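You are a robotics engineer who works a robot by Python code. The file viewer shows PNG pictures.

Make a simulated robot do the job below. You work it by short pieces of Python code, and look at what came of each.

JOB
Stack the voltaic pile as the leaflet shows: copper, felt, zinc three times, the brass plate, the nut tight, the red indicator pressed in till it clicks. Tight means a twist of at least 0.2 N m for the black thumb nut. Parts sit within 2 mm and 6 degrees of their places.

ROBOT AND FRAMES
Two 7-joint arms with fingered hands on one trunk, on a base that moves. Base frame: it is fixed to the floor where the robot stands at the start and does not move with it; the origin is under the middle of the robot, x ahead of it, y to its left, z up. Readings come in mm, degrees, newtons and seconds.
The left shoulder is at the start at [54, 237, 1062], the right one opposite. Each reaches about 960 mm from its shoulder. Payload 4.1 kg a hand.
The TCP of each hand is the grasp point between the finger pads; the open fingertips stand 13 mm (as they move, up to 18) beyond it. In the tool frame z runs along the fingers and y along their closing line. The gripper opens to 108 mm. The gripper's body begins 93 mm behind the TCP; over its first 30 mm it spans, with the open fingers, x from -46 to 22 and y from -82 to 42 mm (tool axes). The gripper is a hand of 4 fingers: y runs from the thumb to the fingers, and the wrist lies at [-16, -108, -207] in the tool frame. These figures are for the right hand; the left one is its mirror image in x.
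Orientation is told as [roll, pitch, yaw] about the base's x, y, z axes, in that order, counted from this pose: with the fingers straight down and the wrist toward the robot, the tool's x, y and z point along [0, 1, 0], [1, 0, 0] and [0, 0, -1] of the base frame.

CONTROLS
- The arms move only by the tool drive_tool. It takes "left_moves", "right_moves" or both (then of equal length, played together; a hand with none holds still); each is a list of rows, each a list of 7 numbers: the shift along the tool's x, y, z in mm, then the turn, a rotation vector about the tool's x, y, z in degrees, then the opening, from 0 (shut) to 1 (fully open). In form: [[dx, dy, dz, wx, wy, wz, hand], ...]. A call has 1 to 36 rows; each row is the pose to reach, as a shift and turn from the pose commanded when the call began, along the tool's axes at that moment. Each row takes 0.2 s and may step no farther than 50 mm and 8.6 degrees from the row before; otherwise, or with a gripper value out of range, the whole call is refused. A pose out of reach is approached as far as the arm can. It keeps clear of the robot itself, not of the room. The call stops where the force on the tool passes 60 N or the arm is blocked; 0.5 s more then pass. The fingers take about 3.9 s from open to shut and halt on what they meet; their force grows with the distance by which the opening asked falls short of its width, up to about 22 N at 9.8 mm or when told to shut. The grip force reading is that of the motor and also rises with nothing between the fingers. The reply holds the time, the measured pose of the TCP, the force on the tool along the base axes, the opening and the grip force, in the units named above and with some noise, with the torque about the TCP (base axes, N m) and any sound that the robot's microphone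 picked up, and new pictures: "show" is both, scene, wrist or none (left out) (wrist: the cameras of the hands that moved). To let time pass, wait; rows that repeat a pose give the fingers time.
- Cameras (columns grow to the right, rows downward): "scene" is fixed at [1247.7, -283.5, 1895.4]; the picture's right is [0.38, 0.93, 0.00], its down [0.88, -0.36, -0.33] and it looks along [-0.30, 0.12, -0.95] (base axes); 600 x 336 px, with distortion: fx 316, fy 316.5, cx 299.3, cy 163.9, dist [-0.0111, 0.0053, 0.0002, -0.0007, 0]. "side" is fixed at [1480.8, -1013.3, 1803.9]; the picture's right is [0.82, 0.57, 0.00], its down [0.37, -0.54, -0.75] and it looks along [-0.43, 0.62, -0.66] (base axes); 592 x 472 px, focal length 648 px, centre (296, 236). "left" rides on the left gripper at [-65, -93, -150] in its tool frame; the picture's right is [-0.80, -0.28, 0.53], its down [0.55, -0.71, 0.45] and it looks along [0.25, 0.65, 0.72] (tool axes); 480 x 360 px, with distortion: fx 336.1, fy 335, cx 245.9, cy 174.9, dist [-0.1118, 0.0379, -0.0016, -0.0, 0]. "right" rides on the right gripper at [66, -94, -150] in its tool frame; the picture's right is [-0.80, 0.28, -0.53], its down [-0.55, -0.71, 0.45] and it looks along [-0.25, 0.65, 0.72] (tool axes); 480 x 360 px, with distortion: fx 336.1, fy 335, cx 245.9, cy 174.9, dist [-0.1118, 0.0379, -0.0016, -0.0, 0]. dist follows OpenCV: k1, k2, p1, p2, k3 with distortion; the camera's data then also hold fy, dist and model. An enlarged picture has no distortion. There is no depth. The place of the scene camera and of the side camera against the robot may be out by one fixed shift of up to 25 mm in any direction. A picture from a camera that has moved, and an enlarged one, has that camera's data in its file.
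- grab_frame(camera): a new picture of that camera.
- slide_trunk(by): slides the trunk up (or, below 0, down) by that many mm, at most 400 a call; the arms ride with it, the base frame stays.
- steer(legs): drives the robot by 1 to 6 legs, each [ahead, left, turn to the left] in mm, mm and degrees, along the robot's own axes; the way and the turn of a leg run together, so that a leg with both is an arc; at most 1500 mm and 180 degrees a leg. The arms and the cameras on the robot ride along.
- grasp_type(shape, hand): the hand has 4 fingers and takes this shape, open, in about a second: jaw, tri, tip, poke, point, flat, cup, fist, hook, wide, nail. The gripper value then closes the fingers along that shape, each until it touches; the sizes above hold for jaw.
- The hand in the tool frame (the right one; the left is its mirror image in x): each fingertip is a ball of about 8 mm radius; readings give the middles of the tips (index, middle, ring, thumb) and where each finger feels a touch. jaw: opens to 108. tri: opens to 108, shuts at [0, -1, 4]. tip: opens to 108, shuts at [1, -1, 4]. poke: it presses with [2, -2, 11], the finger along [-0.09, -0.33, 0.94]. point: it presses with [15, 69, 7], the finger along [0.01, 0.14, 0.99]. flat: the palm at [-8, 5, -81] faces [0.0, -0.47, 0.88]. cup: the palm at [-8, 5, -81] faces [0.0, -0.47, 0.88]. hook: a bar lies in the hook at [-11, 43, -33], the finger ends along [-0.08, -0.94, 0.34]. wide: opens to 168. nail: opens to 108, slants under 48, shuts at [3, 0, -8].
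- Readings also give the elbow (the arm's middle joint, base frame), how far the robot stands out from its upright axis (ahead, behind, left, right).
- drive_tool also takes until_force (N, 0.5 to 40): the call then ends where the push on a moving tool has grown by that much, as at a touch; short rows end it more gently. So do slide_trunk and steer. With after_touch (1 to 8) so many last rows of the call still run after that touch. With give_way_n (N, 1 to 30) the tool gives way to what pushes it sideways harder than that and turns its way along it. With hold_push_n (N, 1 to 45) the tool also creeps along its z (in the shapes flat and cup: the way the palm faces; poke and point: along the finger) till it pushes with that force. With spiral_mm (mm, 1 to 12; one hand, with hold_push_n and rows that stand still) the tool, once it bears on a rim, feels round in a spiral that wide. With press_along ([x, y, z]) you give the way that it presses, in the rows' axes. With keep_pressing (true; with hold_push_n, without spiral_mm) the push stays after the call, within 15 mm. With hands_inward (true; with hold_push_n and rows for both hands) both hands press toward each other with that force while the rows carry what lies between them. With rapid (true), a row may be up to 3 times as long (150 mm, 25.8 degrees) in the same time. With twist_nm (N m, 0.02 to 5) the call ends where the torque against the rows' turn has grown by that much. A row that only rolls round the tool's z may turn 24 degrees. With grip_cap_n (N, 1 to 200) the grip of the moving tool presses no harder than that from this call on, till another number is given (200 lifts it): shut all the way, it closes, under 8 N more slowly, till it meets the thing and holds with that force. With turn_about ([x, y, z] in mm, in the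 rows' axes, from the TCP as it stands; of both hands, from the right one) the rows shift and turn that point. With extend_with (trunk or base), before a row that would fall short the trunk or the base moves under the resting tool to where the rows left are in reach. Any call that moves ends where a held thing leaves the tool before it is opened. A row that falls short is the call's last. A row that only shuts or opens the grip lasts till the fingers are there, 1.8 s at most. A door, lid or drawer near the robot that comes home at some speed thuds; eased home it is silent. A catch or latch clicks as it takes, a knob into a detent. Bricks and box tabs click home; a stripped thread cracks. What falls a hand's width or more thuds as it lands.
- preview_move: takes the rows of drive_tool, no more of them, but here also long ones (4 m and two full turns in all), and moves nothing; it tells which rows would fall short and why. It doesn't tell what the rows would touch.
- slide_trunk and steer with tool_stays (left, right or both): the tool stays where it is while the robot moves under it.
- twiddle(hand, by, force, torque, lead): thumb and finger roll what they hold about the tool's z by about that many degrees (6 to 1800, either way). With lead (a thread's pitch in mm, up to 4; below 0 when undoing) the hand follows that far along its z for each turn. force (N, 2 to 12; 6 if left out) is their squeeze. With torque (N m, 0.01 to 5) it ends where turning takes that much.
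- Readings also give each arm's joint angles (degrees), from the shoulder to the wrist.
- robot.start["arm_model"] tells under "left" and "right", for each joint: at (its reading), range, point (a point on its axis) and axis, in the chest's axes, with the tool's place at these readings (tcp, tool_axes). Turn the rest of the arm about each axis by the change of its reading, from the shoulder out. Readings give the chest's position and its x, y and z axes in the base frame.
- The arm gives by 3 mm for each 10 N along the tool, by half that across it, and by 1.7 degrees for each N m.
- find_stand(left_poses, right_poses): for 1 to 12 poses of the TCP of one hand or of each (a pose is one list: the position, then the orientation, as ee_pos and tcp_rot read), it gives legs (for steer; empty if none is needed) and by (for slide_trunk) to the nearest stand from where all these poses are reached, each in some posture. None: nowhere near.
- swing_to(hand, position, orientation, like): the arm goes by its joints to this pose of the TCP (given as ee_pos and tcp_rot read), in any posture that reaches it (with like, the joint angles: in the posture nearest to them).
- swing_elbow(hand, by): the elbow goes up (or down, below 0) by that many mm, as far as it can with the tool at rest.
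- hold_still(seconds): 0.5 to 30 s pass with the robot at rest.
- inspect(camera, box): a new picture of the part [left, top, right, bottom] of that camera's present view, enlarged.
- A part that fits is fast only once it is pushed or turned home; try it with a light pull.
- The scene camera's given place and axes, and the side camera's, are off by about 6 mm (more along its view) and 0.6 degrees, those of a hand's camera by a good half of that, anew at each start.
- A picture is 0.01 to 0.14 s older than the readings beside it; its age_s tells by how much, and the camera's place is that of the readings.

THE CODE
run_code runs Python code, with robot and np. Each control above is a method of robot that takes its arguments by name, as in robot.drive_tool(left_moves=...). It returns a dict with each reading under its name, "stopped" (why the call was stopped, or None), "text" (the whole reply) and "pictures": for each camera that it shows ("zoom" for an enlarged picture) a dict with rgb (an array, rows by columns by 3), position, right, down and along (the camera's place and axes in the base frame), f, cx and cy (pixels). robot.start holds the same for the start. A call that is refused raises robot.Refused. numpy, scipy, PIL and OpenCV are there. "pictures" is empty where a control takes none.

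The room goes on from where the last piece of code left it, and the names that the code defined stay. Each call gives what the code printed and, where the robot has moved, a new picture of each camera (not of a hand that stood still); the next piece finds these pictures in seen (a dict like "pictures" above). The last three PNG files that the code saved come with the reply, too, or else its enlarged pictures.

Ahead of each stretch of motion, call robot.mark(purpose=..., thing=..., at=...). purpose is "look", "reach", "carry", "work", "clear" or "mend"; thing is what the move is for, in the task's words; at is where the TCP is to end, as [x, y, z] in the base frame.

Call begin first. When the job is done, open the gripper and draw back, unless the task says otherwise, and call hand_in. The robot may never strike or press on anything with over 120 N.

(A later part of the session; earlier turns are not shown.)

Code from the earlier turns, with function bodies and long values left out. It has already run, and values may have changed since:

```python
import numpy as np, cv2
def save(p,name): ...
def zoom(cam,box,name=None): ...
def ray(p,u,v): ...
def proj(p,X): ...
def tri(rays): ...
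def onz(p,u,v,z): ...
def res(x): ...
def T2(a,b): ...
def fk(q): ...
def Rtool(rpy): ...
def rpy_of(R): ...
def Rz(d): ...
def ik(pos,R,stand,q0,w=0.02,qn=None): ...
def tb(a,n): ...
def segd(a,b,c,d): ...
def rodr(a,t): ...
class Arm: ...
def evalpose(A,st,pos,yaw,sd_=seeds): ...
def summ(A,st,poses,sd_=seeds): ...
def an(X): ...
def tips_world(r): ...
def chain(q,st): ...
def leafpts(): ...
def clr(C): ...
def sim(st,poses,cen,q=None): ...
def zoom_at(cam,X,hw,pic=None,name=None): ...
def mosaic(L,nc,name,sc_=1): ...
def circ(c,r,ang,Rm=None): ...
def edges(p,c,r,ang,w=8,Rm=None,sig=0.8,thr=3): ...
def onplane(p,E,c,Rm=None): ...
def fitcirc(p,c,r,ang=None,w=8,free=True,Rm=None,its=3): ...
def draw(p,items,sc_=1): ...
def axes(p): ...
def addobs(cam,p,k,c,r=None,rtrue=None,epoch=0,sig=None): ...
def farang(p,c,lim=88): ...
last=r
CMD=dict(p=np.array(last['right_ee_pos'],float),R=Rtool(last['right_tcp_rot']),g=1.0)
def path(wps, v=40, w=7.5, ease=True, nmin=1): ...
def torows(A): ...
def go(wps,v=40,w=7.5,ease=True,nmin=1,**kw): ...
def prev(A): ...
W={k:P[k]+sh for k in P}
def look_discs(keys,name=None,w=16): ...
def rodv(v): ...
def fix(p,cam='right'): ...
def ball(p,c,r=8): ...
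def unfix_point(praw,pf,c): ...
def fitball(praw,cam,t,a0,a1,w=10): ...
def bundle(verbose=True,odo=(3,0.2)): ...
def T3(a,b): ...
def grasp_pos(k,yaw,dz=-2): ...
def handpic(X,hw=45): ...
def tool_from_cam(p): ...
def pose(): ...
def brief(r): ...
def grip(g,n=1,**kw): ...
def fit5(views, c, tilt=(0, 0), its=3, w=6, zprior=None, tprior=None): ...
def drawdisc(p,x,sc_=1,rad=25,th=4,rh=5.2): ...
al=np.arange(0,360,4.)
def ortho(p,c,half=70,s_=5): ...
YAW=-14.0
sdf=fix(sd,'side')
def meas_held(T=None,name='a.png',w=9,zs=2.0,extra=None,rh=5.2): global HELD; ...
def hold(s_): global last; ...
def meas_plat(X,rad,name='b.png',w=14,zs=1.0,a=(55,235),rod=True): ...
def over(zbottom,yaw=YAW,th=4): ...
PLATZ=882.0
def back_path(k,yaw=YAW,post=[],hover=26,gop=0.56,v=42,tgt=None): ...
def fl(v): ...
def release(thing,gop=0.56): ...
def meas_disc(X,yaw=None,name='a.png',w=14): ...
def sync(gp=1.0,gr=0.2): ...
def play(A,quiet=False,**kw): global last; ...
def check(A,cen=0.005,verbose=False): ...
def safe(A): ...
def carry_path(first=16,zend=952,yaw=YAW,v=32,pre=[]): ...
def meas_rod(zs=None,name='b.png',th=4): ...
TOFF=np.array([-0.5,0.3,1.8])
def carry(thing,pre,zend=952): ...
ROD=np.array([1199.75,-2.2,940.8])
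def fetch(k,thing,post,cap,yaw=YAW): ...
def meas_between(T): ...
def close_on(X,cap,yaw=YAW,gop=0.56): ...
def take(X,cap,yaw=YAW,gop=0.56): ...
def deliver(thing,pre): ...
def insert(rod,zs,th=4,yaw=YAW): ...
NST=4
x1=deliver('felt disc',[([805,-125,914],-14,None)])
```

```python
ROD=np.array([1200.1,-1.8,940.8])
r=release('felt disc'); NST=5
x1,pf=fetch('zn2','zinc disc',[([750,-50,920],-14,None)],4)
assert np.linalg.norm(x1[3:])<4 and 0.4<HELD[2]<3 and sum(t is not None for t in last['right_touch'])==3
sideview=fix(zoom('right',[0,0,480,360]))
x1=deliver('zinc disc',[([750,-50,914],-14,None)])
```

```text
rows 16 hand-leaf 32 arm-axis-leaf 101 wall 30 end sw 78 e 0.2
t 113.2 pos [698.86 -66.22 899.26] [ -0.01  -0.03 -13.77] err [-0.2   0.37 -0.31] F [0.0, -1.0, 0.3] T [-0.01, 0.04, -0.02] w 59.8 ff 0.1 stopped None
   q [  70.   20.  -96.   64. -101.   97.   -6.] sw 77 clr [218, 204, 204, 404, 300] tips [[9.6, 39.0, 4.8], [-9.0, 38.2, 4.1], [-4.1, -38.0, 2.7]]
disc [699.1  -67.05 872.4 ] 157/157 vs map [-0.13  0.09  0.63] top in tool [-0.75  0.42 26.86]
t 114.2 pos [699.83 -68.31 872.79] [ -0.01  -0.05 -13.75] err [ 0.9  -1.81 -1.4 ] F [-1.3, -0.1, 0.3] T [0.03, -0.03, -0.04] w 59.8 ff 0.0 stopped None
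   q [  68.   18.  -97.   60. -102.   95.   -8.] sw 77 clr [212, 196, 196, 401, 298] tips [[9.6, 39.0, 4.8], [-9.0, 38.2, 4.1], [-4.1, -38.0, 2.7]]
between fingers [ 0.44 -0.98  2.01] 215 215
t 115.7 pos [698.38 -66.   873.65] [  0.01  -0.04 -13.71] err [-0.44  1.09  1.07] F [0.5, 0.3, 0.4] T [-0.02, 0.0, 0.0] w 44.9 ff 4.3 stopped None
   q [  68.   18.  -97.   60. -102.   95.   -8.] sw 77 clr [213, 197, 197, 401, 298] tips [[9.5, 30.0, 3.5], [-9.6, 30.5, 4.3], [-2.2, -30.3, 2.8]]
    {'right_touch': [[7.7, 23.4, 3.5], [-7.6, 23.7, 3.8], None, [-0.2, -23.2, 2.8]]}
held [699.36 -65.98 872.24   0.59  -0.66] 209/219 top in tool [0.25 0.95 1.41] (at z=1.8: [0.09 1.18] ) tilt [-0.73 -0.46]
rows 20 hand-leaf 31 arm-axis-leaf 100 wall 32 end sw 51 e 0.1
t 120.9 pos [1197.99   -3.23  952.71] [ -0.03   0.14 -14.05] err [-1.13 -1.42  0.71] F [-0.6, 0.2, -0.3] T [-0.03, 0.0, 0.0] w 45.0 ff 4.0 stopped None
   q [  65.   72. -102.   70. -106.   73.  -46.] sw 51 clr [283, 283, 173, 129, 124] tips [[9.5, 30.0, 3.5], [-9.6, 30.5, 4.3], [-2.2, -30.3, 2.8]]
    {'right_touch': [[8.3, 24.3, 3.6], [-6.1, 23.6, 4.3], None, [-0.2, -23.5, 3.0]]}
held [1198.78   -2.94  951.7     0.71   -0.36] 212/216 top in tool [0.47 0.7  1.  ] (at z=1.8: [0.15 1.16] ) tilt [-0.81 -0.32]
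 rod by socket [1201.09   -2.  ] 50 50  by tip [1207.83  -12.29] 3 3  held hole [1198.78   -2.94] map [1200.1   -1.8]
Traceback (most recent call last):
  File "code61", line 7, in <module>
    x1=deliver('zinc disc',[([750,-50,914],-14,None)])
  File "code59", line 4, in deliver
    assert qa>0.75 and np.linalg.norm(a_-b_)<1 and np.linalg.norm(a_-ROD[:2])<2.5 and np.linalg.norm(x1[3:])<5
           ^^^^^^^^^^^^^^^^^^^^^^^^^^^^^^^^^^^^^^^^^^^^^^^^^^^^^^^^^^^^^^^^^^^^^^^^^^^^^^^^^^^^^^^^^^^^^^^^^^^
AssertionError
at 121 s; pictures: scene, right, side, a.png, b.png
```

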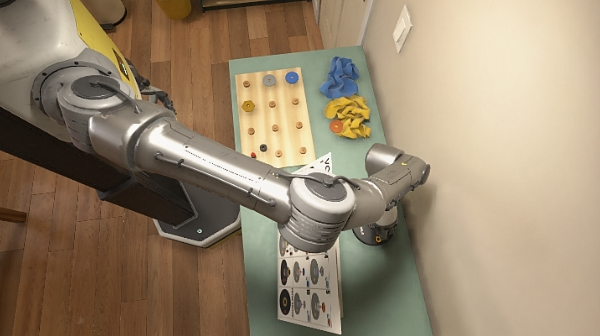

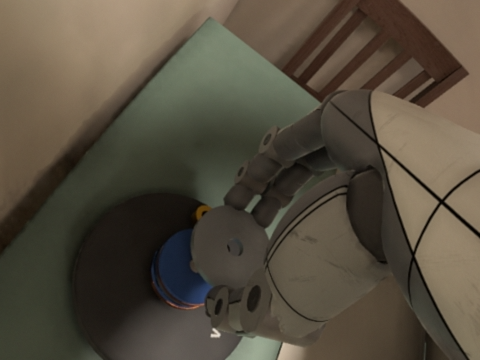

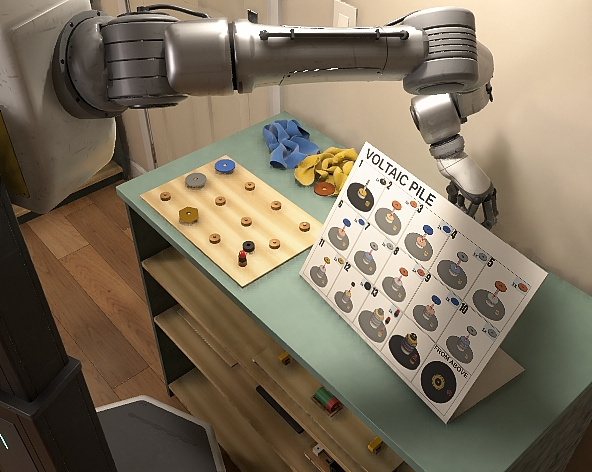

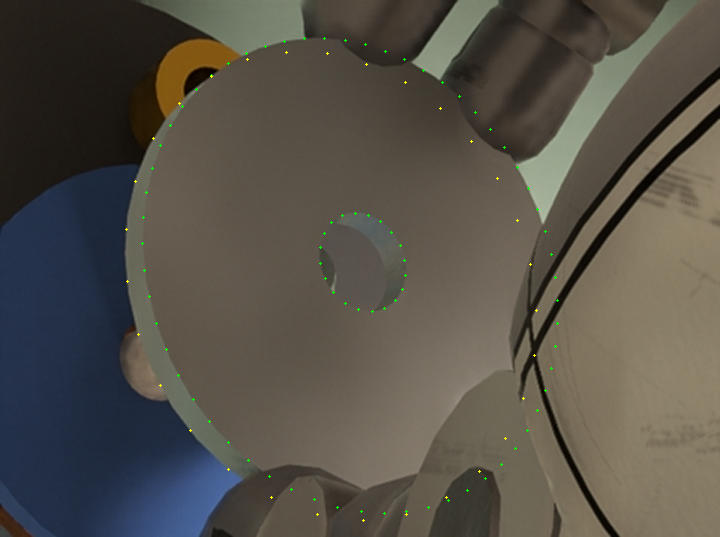

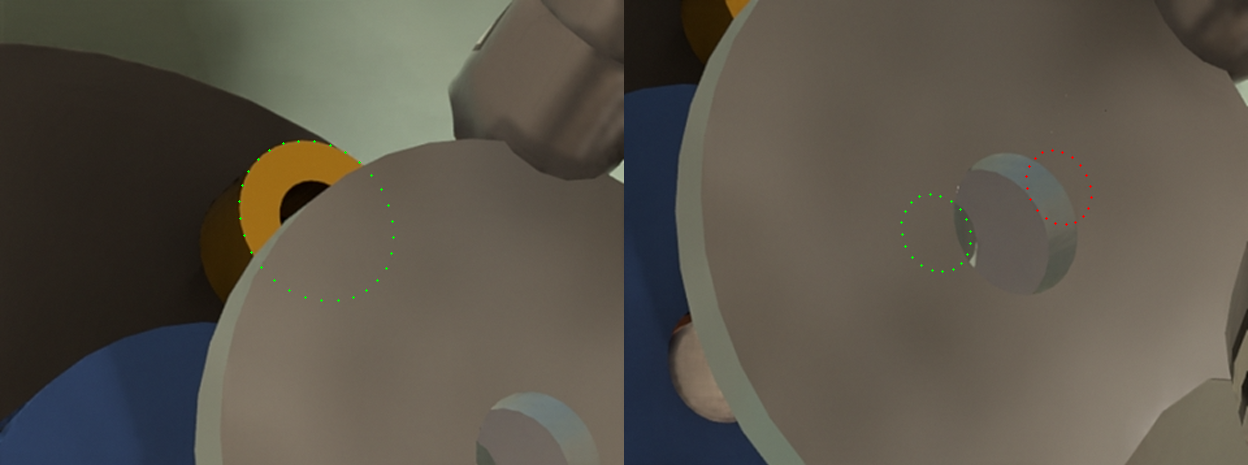

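```python
def deliver(thing,pre):
    (a_,b_,qa,nb),x1=carry(thing,pre)
    if nb<15: b_=a_+[0,-0.4]
    assert qa>0.75 and np.linalg.norm(a_-b_)<1 and np.linalg.norm(a_-ROD[:2])<2.5 and np.linalg.norm(x1[3:])<5
    return insert((a_+b_)/2,PLATZ+4*NST)
x1=insert([1200.95,-2.15],PLATZ+4*NST)
q2=fix(zoom('side',[290,155,360,211],'b.png'),'side'); xs,n,N=fit5([(q2,[(25,0,np.arange(35,215,3.)),(25,0,np.arange(225,380,3.)),(5.2,0,al[::2])])],np.array([843.1,33.3,856])); print(xs,n,N)
q3=fix(zoom('scene',[315,112,365,140],'c.png'),'scene'); xs2,n,N=fit5([(q2,[(25,0,np.arange(35,215,3.)),(25,0,np.arange(225,380,3.)),(5.2,0,al[::2])]),(q3,[(5.2,0,al[::2]),(25,0,np.arange(170,250,3.))])],np.array([843.1,33.3,856])); print(xs2,n,N)
save(ortho(q3,xs2[:3],60,6),'c.png')
```

```text
t 123.0 pos [1199.98   -1.82  905.98] [  0.03   0.11 -14.06] err [-0.18  0.28 -1.42] F [-0.4, 0.8, 0.3] T [-0.01, -0.02, -0.02] w 45.3 ff 4.5 stopped None
   q [  61.   67. -102.   63. -106.   70.  -46.] sw 49 clr [250, 250, 145, 123, 123] tips [[9.7, 29.2, 4.0], [-8.6, 28.4, 4.0], [-2.0, -30.5, 1.8]]
    {'right_touch': [[6.6, 23.4, 4.0], [-6.9, 22.7, 4.1], None, [-1.2, -24.0, 3.4]]}
held [1200.34   -1.1   906.07    0.82    0.8 ] 191/199 top in tool [ 0.78  0.17 -0.08] (at z=1.8: [0.01 1.27] ) tilt [-0.57  0.86]
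bottom above stack 0.1
[844.92  30.35 858.67   0.65  -0.67] 146 157
[843.17  33.18 856.13   0.79  -0.57] 215 229
at 123 s; pictures: scene, right, side, a.png, b.png, c.png
```

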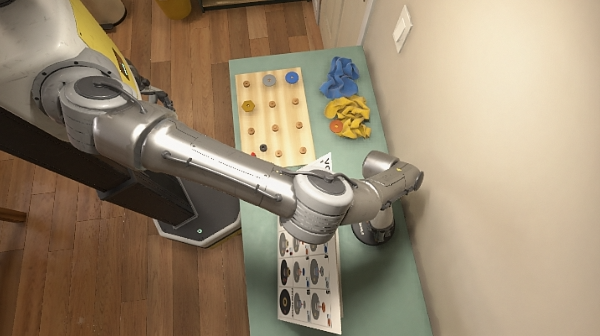

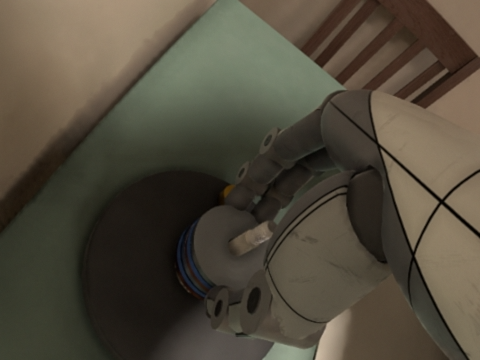

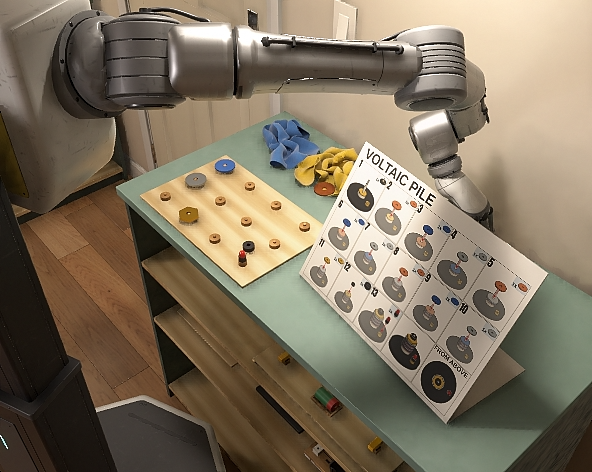

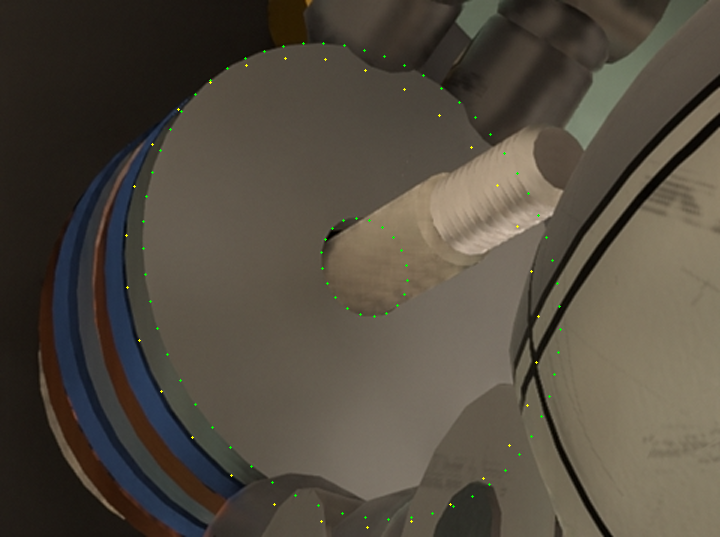

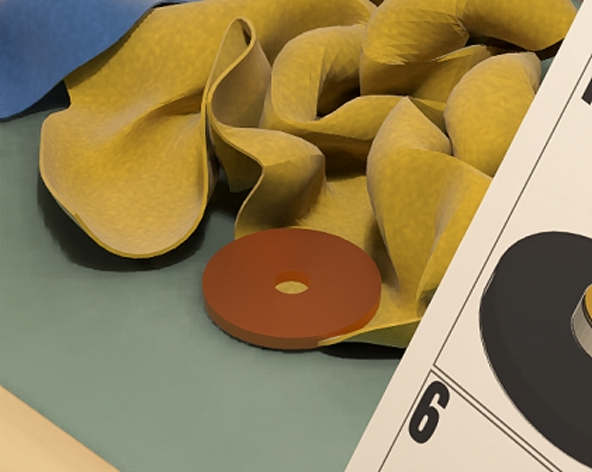

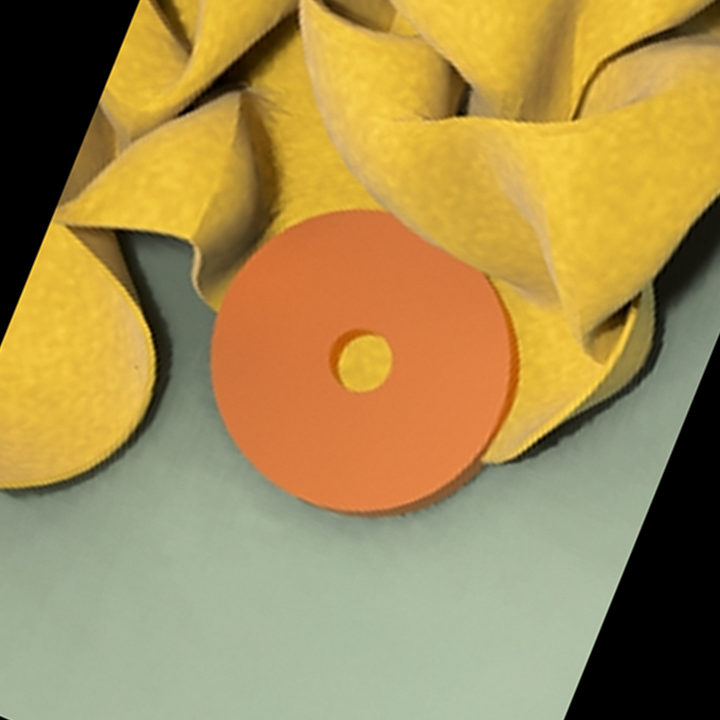

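```python
r=release('zinc disc'); NST=6
W['cuF']=xs2[:3].copy()
p0=CMD['p'].copy()
A=path([([p0[0],p0[1],958],YAW,0.56),([p0[0]-40,p0[1]+11,970],YAW,0.56),([1020,38,958],-10,0.7),([843,33,925],YAW,0.9)],v=42); safe(A)
robot.mark(purpose='mend',thing='fallen copper disc',at=[843,33,856])
r=play(A)
last=robot.grasp_type(shape='nail',hand='right'); brief(last); sync(); CMD['g']=1.0
print(last['text'])
zoom('side',[270,110,380,210],'a.png');
```

```text
rows 13 hand-leaf 42 arm-axis-leaf 102 wall 32 end sw 68 e 0.1
t 128.3 pos [842.84  34.59 926.22] [ -0.1   -0.   -13.83] err [-0.16  1.59  1.22] F [-0.3, -0.1, -0.2] T [0.02, -0.01, 0.02] w 97.3 ff 0.1 stopped None
   q [  72.   35.  -98.   60. -102.   92.  -24.] sw 68 clr [214, 212, 188, 300, 197] tips [[8.8, 57.4, 3.8], [-9.2, 56.1, 3.8], [-6.7, -56.0, 2.7]]
t 129.2 pos [843.27  34.39 926.33] [ -0.1   -0.01 -13.83] err [ 0.43 -0.2   0.11] F [0.2, -0.2, -0.4] T [0.04, 0.0, -0.02] w 98.5 ff 0.1 stopped None
   q [  72.   36.  -98.   60. -102.   92.  -24.] sw 68 clr [214, 213, 188, 300, 196] tips [[-0.3, 61.4, 3.9], [-10.6, -4.0, -46.3], [-6.9, -60.6, 2.3]]
t: 129.2
left_ee_pos: [467.4, -571.2, 692.7]
left_tcp_rot: [-23.6, 41.0, 129.2]
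left_ft_force: [0.4, -0.6, 0.2]
left_wrist_torque: [0.01, -0.04, 0.04]
left_width: 107.6
left_finger_force: 0.0
left_shape: jaw
left_fingertips: [[-8.7, 60.9, 3.9], [10.5, 62.5, 3.8], [28.1, 61.1, -0.2], [6.8, -60.0, 2.2]]
left_joint angles: [-47.5, 7.5, -14.2, 106.5, 21.2, -52.5, 35.8]
left_elbow: [460.4, -853.9, 1118.6]
right_ee_pos: [843.4, 34.2, 926.2]
right_tcp_rot: [-0.2, 0.0, -13.7]
right_ft_force: [0.2, -0.2, -0.4]
right_wrist_torque: [0.04, 0.0, -0.02]
right_width: 98.5
right_finger_force: 0.1
right_shape: nail
right_fingertips: [[-0.3, 61.4, 3.9], [-10.6, -4.0, -46.3], [-26.3, -8.5, -59.3], [-6.9, -60.6, 2.3]]
right_joint angles: [71.8, 35.5, -97.5, 60.2, -101.6, 91.9, -24.3]
right_elbow: [958.8, -122.3, 1319.7]
trunk travel left (down, up): [-902.0, 38.0]
robot x, y, heading: [672.0, -615.1, 98.9]
stands out: [741.0, 289.0, 351.0, 441.0]
chest position: [671.7, -611.0, 1393.7]
chest axes: [[-0.1549, 0.9879, -0.0021], [-0.9879, -0.1549, 0.0002], [-0.0001, 0.0021, 1.0]]
at 130 s; pictures: scene, right, side, a.png
```

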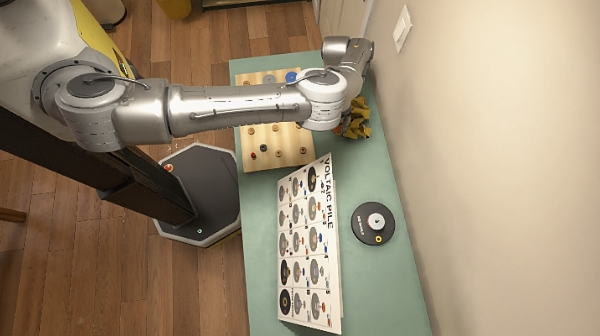

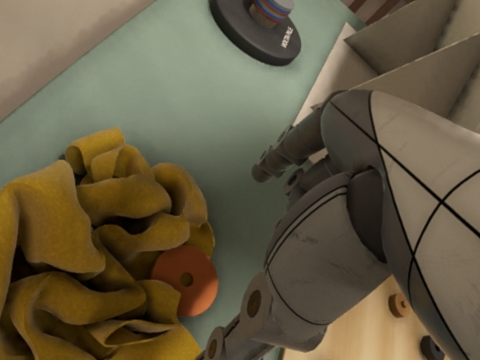

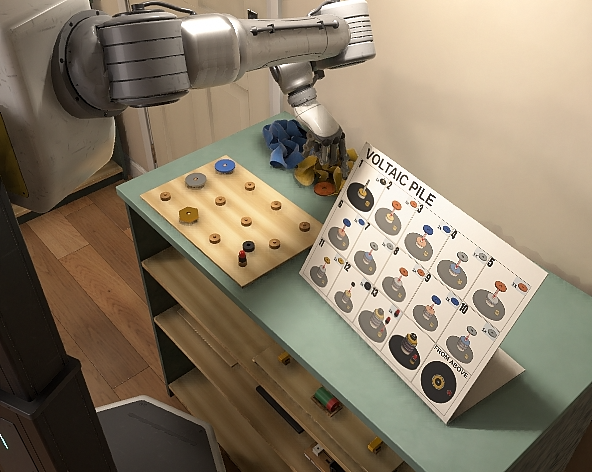

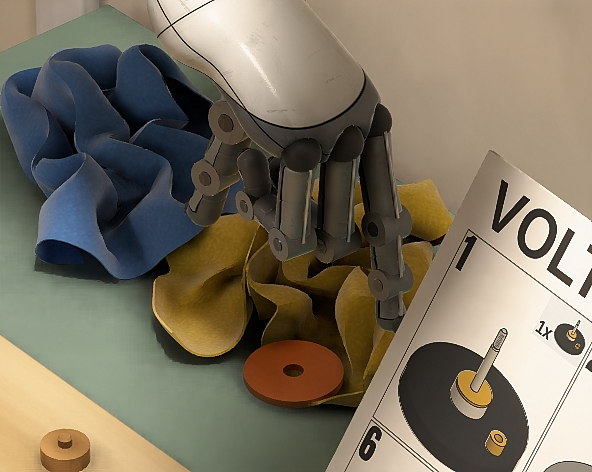

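```python
r=go([([843.3,34.5,895],YAW,0.5)],v=10)
print(last['right_fingertips'])
q1=fix(zoom('right',[150,160,340,350],'a.png')); q2=fix(zoom('side',[290,148,360,204],'b.png'),'side')
mosaic([draw(q,[(ball(q,t,7.5),(0,255,0)) for t in (np.array(last['right_fingertips'])@pose()[1].T+pose()[0])[[0,3]]],s_) for q,s_ in((q1,2),(q2,1.6))],2,'a.png')
```

```text
t 133.2 pos [844.5   34.22 895.34] [  0.12  -0.17 -14.31] err [ 1.2  -0.28  0.34] F [-0.4, 0.3, 0.9] T [-0.03, 0.0, -0.02] w 56.2 ff 0.0 stopped None
   q [  69.   33.  -98.   55. -103.   90.  -25.] sw 67 clr [196, 193, 171, 297, 195] tips [[-0.9, 33.2, -4.4], [-10.1, -4.1, -50.3], [-3.5, -36.2, -5.3]]
[[-0.9, 33.2, -4.4], [-10.1, -4.1, -50.3], [-26.3, -8.5, -59.3], [-3.5, -36.2, -5.3]]
at 133 s; pictures: scene, right, side, b.png, a.png
```

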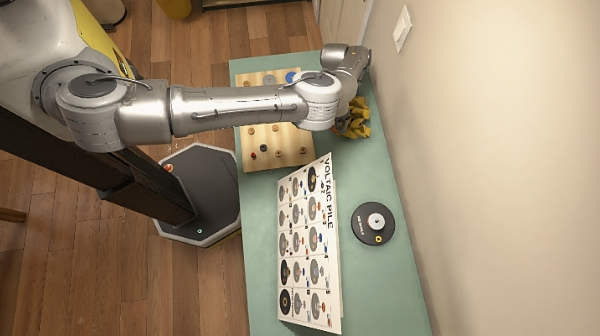

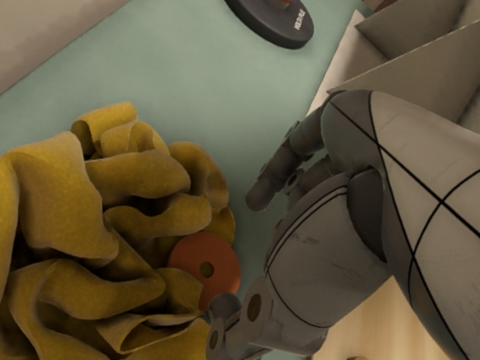

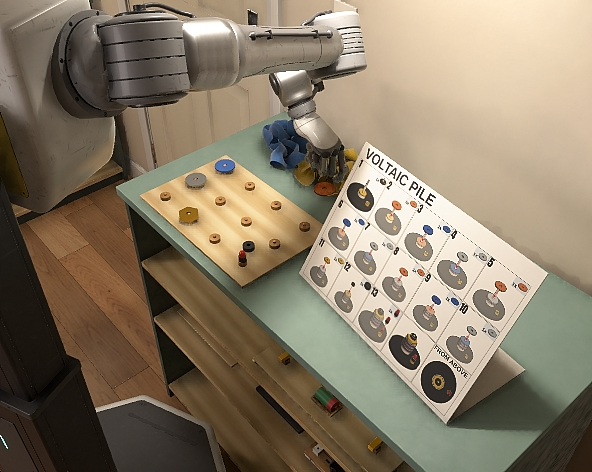

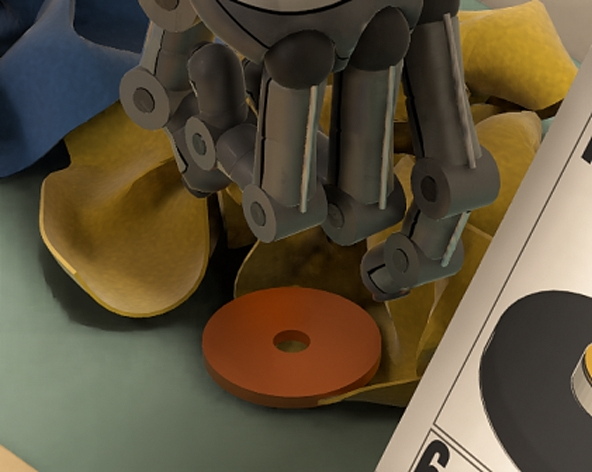

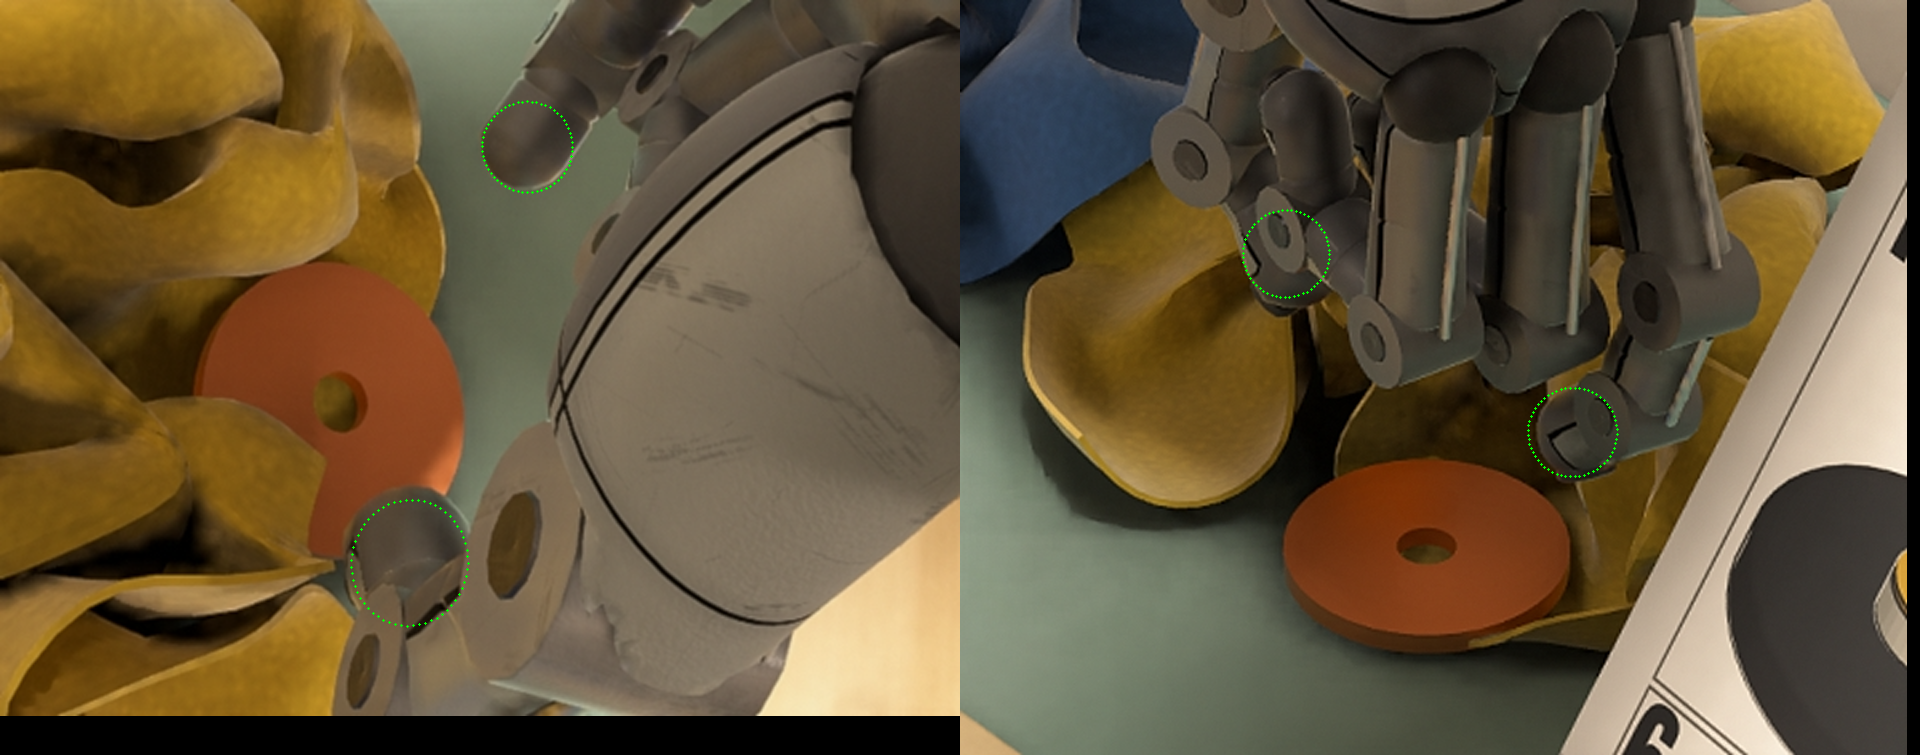

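```python
t,R=pose(); tw=np.array(last['right_fingertips'])@R.T+t
ims=[]
for i in (3,0):
    q=fix(zoom_at('side',tw[i],14,sdf),'side'); im=np.clip((q['rgb']/255.)**0.6*300,0,255).astype(np.uint8); q['rgb']=im
    pts=np.array([tw[i]+R@[0,y,z] for y in(-10,-5,0,5,10) for z in (0,5,10)]); ims.append(draw(q,[(proj(q,pts),(0,255,0))],1.6))
mosaic(ims,2,'a.png')
xh,n,N=fit5([(q1,[(25,0,np.arange(-120,50,3.)),(5.2,0,al[::2])])],onz(q1,170,201,856),tprior=0.1); print(xh,n,N,R.T@(xh[:3]-t))
```

```text
[842.39  33.19 856.53   0.37  -0.57] 98 104 [-1.58 -1.79 38.79]
at 133 s; pictures: a.png
```

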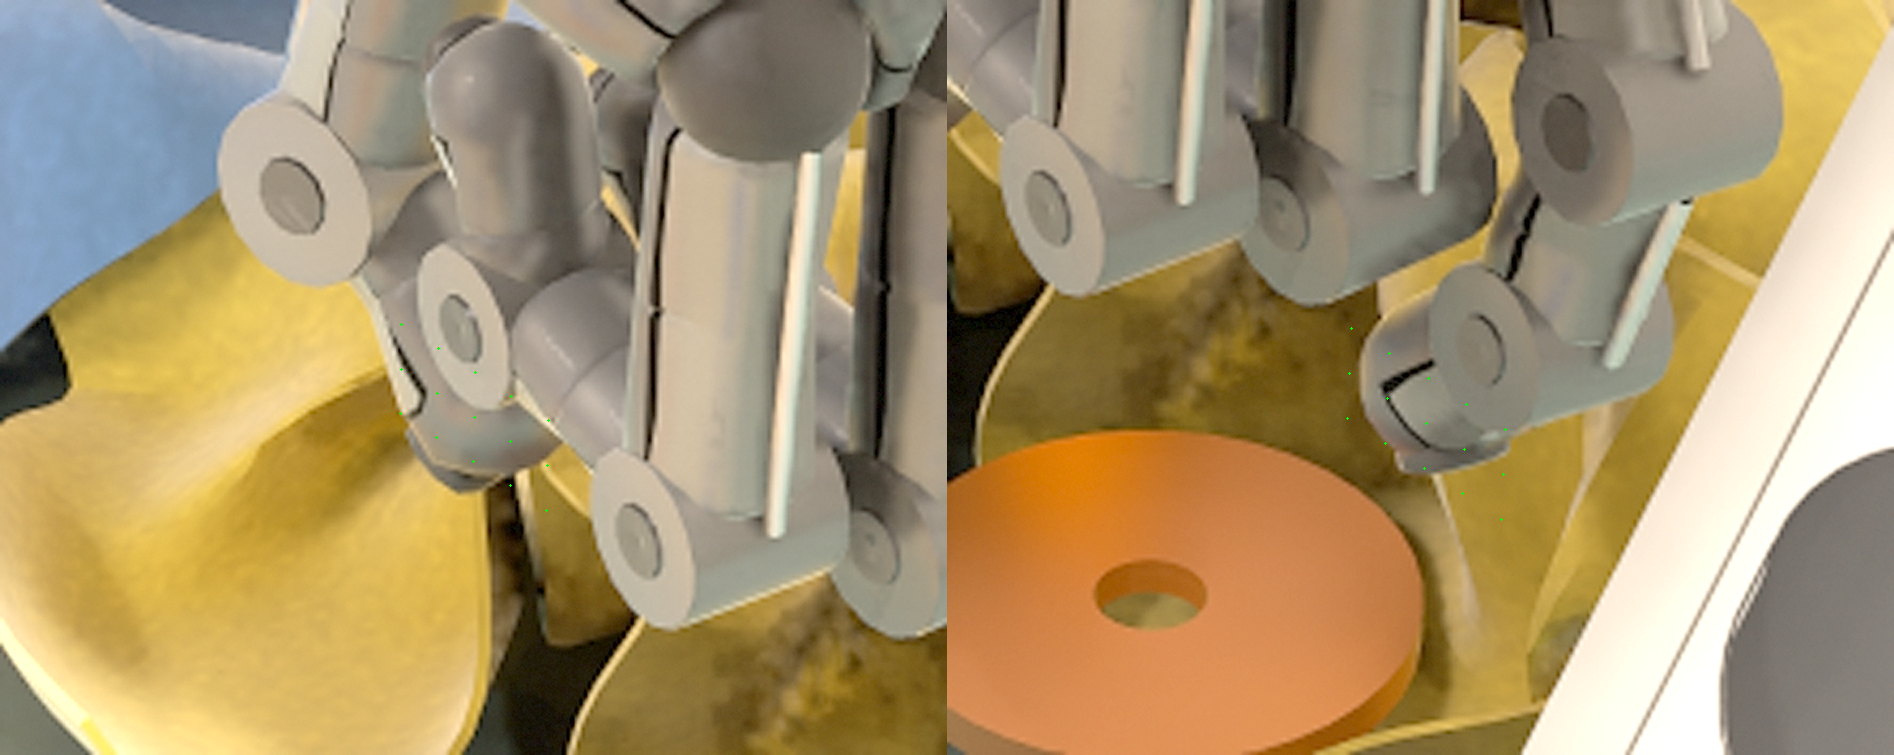

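```python
XF=xh[:3].copy()
g=XF-Rtool([0,0,YAW])@[-1.2,-1.3,9]
r=go([(g,YAW,0.46)],v=9)
def nailview():
    t,R=pose(); tw=np.array(last['right_fingertips'])@R.T+t
    q1=fix(handpic(t+R@[0,0,2],80)); q2=fix(zoom_at('side',t-[0,0,2],24,sdf),'side')
    for q in(q1,q2): q['rgb']=np.clip((q['rgb']/255.)**0.75*280,0,255).astype(np.uint8)
    mosaic([draw(q,[(ball(q,t,7.5)[::3],(0,255,0)) for t in tw[[0,3]]],s_) for q,s_ in((q1,2),(q2,1.55))],2,'a.png'); return q1,q2,t,R
q1,q2,t,R=nailview()
xh,n,N=fit5([(q1,[(25,0,np.arange(-90,-30,2.)),(25,0,np.arange(10,65,2.)),(25,-4,np.arange(75,125,2.)),(5.2,0,al[::2])])],XF,tprior=0.1,w=9); print(xh,n,N,R.T@(xh[:3]-t))
```

```text
t 135.0 pos [843.94  32.85 865.47] [  0.08  -0.22 -14.33] err [-0.   -1.2  -0.07] F [-0.6, -0.3, -0.3] T [-0.01, 0.0, 0.01] w 51.2 ff 0.1 stopped None
   q [  67.   30.  -98.   50. -104.   88.  -26.] sw 67 clr [182, 176, 156, 295, 194] tips [[0.7, 32.7, -6.2], [-10.1, -4.1, -50.3], [-1.9, -34.0, -7.6]]
[842.22  32.42 856.47   0.34  -0.61] 108 120 [-0.85 -1.59  8.99]
at 135 s; pictures: scene, right, side, a.png
```

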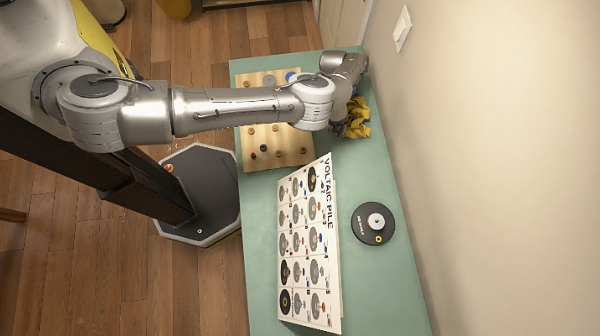

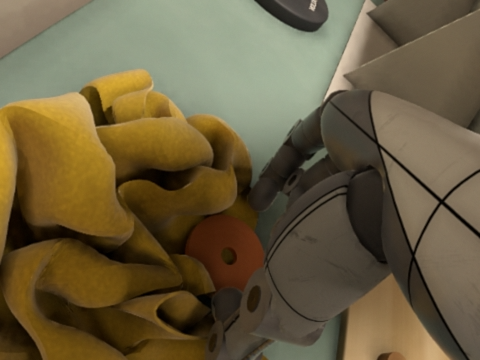

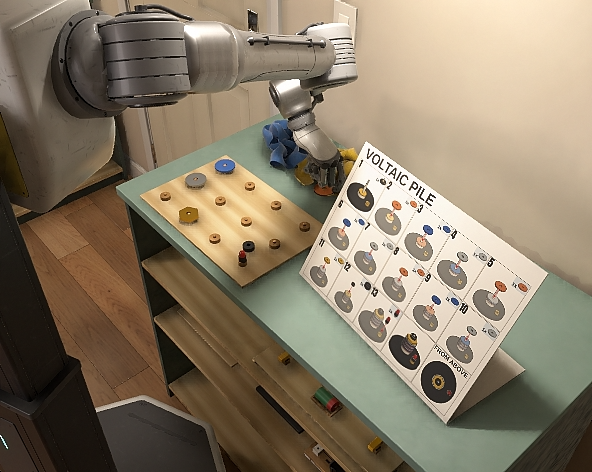

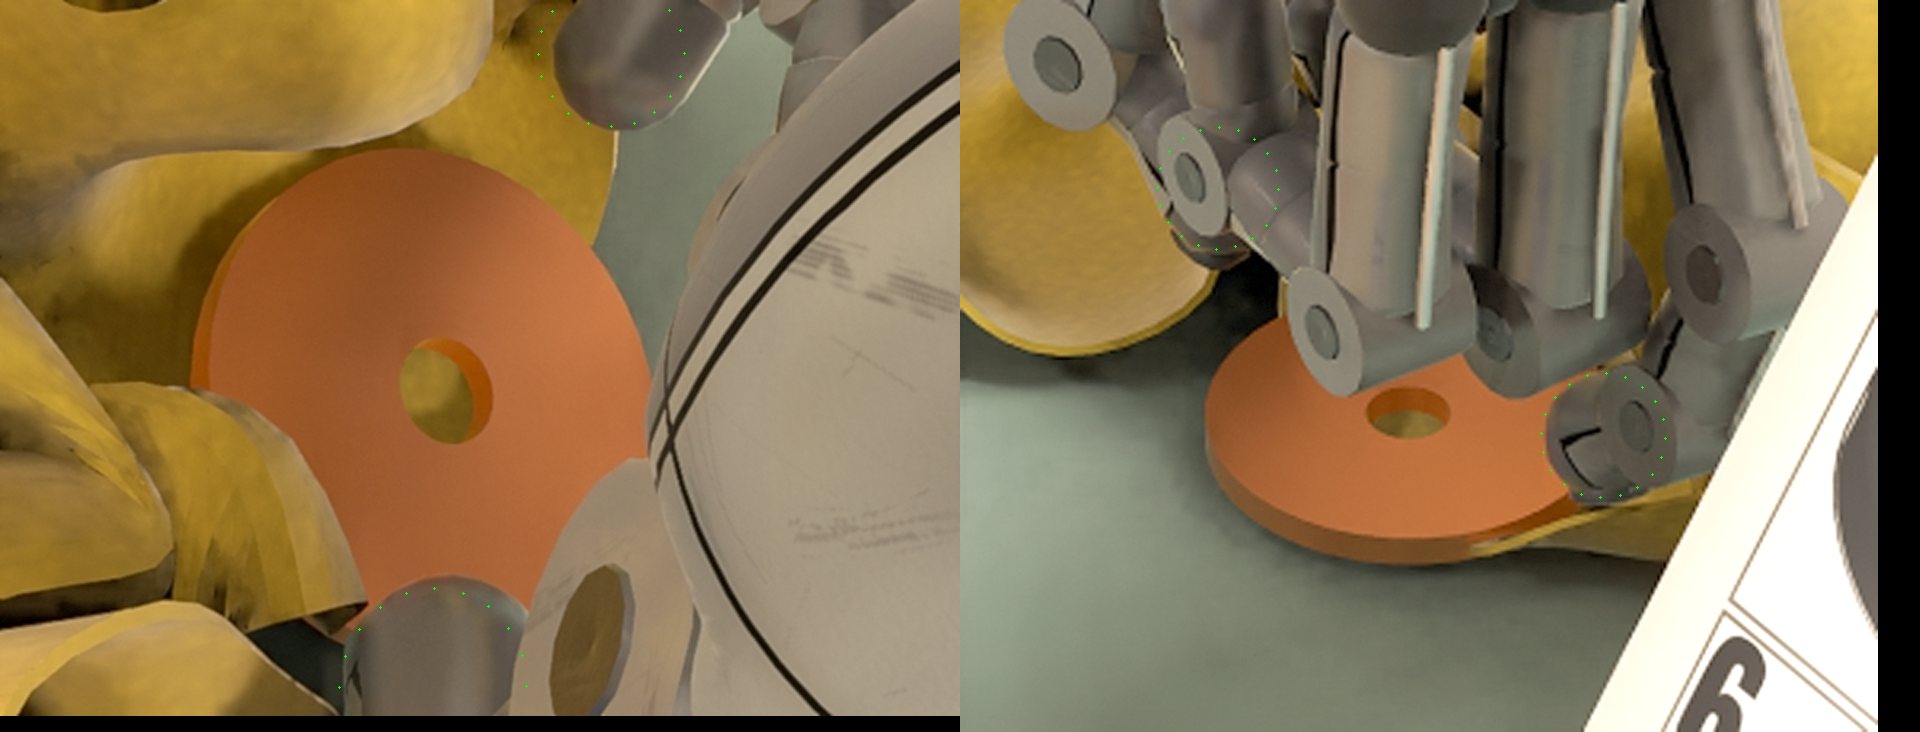

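```python
XF=xh[:3].copy()
g=XF-Rtool([0,0,YAW])@[-0.7,-0.8,2.0]
r=go([(g,YAW,0.46)],v=5,ease=False)
r=grip(0.46,n=5,hold_push_n=3); print(r['text'].split('\n')[-3:])
q1,q2,t,R=nailview()
```

```text
t 135.7 pos [843.62  32.37 858.54] [  0.11  -0.22 -14.29] err [ 0.46 -0.54  0.07] F [-0.8, -0.5, 0.3] T [0.0, -0.05, 0.03] w 51.1 ff 0.0 stopped None
   q [  66.   29.  -98.   49. -104.   87.  -27.] sw 67 clr [179, 172, 153, 295, 194] tips [[0.7, 32.7, -6.2], [-10.1, -4.1, -50.3], [-1.9, -34.0, -7.6]]
t 137.2 pos [843.1   33.76 852.8 ] [  0.21  -0.15 -14.23] err [-0.52  1.4  -5.74] F [-1.0, 0.1, 0.4] T [0.01, -0.01, 0.0] w 50.3 ff 0.0 stopped None
   q [  66.   28.  -98.   48. -104.   87.  -27.] sw 67 clr [178, 170, 152, 295, 196] tips [[-0.1, 31.3, -7.1], [-10.1, -4.1, -50.3], [-1.9, -34.0, -7.6]]
    {'right_mean force': [0.05, 0.13, 0.32]}
['stands out: [740.0, 289.0, 351.0, 405.0]', 'chest position: [671.4, -611.1, 1393.7]', 'chest axes: [[-0.1549, 0.9879, -0.0021], [-0.9879, -0.1549, 0.0], [-0.0003, 0.002, 1.0]]']
at 137 s; pictures: scene, right, side, a.png
```

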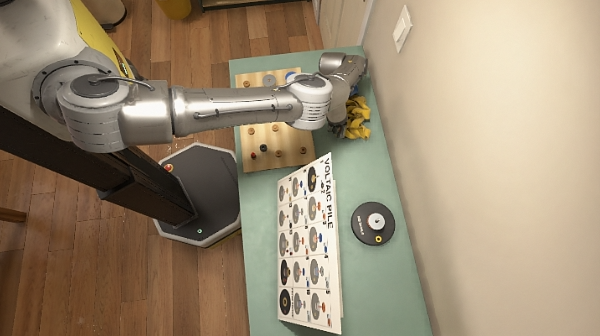

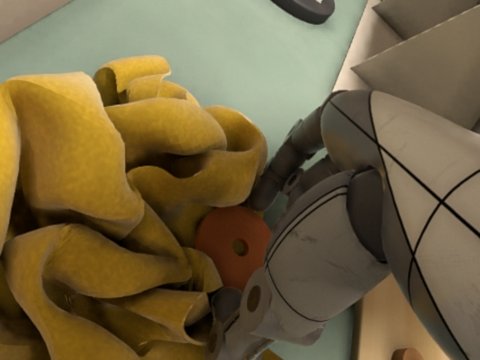

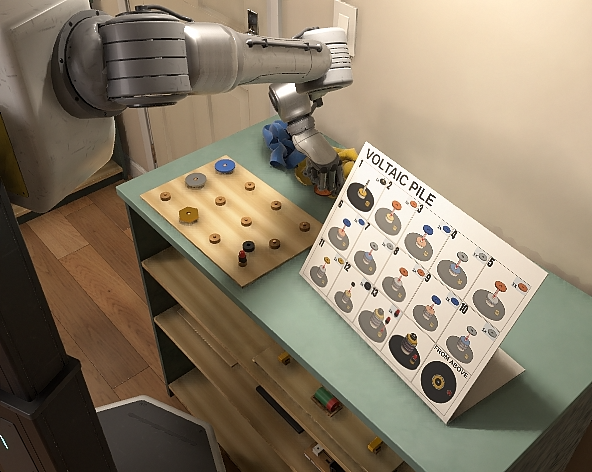

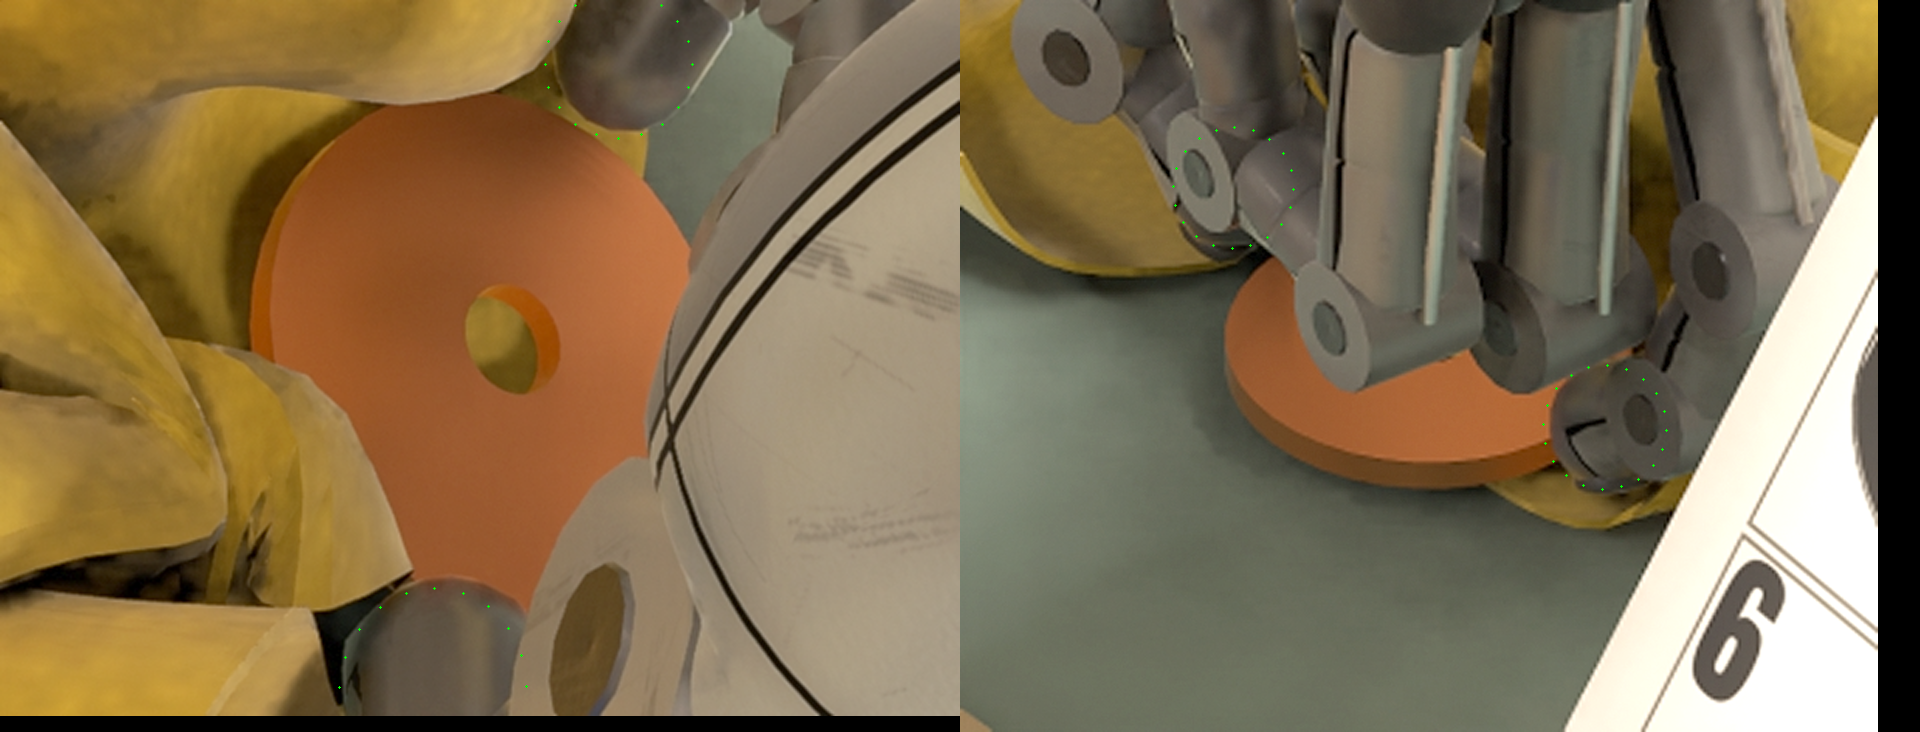

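```python
def meas_nail(q1,t,R,X,tpr=0.1,w=12):
    yaw=rpy_of(R)[2]
    x,n,N=fit5([(q1,[(5.2,0,al[::2])])],X,tprior=0.01,zprior=(X[2],0.02),w=w,its=4)
    x,n,N=fit5([(q1,[(25,0,yaw+np.arange(-40,-14,1.5)),(25,0,yaw+np.arange(18,78,2.)),(25,-4,yaw+np.arange(92,125,2.)),(5.2,0,al[::2])])],x[:3],tprior=tpr,zprior=(X[2],2),w=6); nt=R.T@rodv([x[3],x[4],0])[:,2]; print(x,n,N,'in tool',R.T@(x[:3]-t),np.degrees(nt[:2])); return x
x=meas_nail(q1,t,R,XF+[0,0.7,0]); T=R.T@(x[:3]-t)
d=R@np.r_[T[0]+0.9,0,0]; d[2]=0; print(d); assert np.linalg.norm(d)<2
r=play([np.r_[CMD['p']+d,rpy_of(CMD['R']),0.46]]*6,hold_push_n=3)
q1,q2,t,R=nailview(); x=meas_nail(q1,t,R,x[:3])
```

```text
[843.17  32.85 855.24   0.03  -0.17] 101 112 in tool [-0.86  0.3  -2.44] [ 0.14 -0.01]
[0.01 0.04 0.  ]
t 139.0 pos [841.17  33.22 853.17] [  0.23  -0.2  -14.35] err [-1.94 -0.58  0.37] F [0.4, 1.4, 2.5] T [-0.04, -0.04, 0.0] w 50.3 ff 0.0 stopped None
   q [  66.   28.  -98.   48. -104.   87.  -27.] sw 67 clr [178, 170, 152, 295, 195] tips [[0.1, 32.8, -7.1], [-10.1, -4.1, -50.3], [-1.9, -34.0, -7.6]]
    {'right_mean force': [-0.25, -0.17, 2.3]}
[841.11  32.31 856.64   0.06  -0.04] 95 113 in tool [-0.88  0.18 -3.48] [0.16 0.17]
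at 139 s; pictures: scene, side, a.png
```

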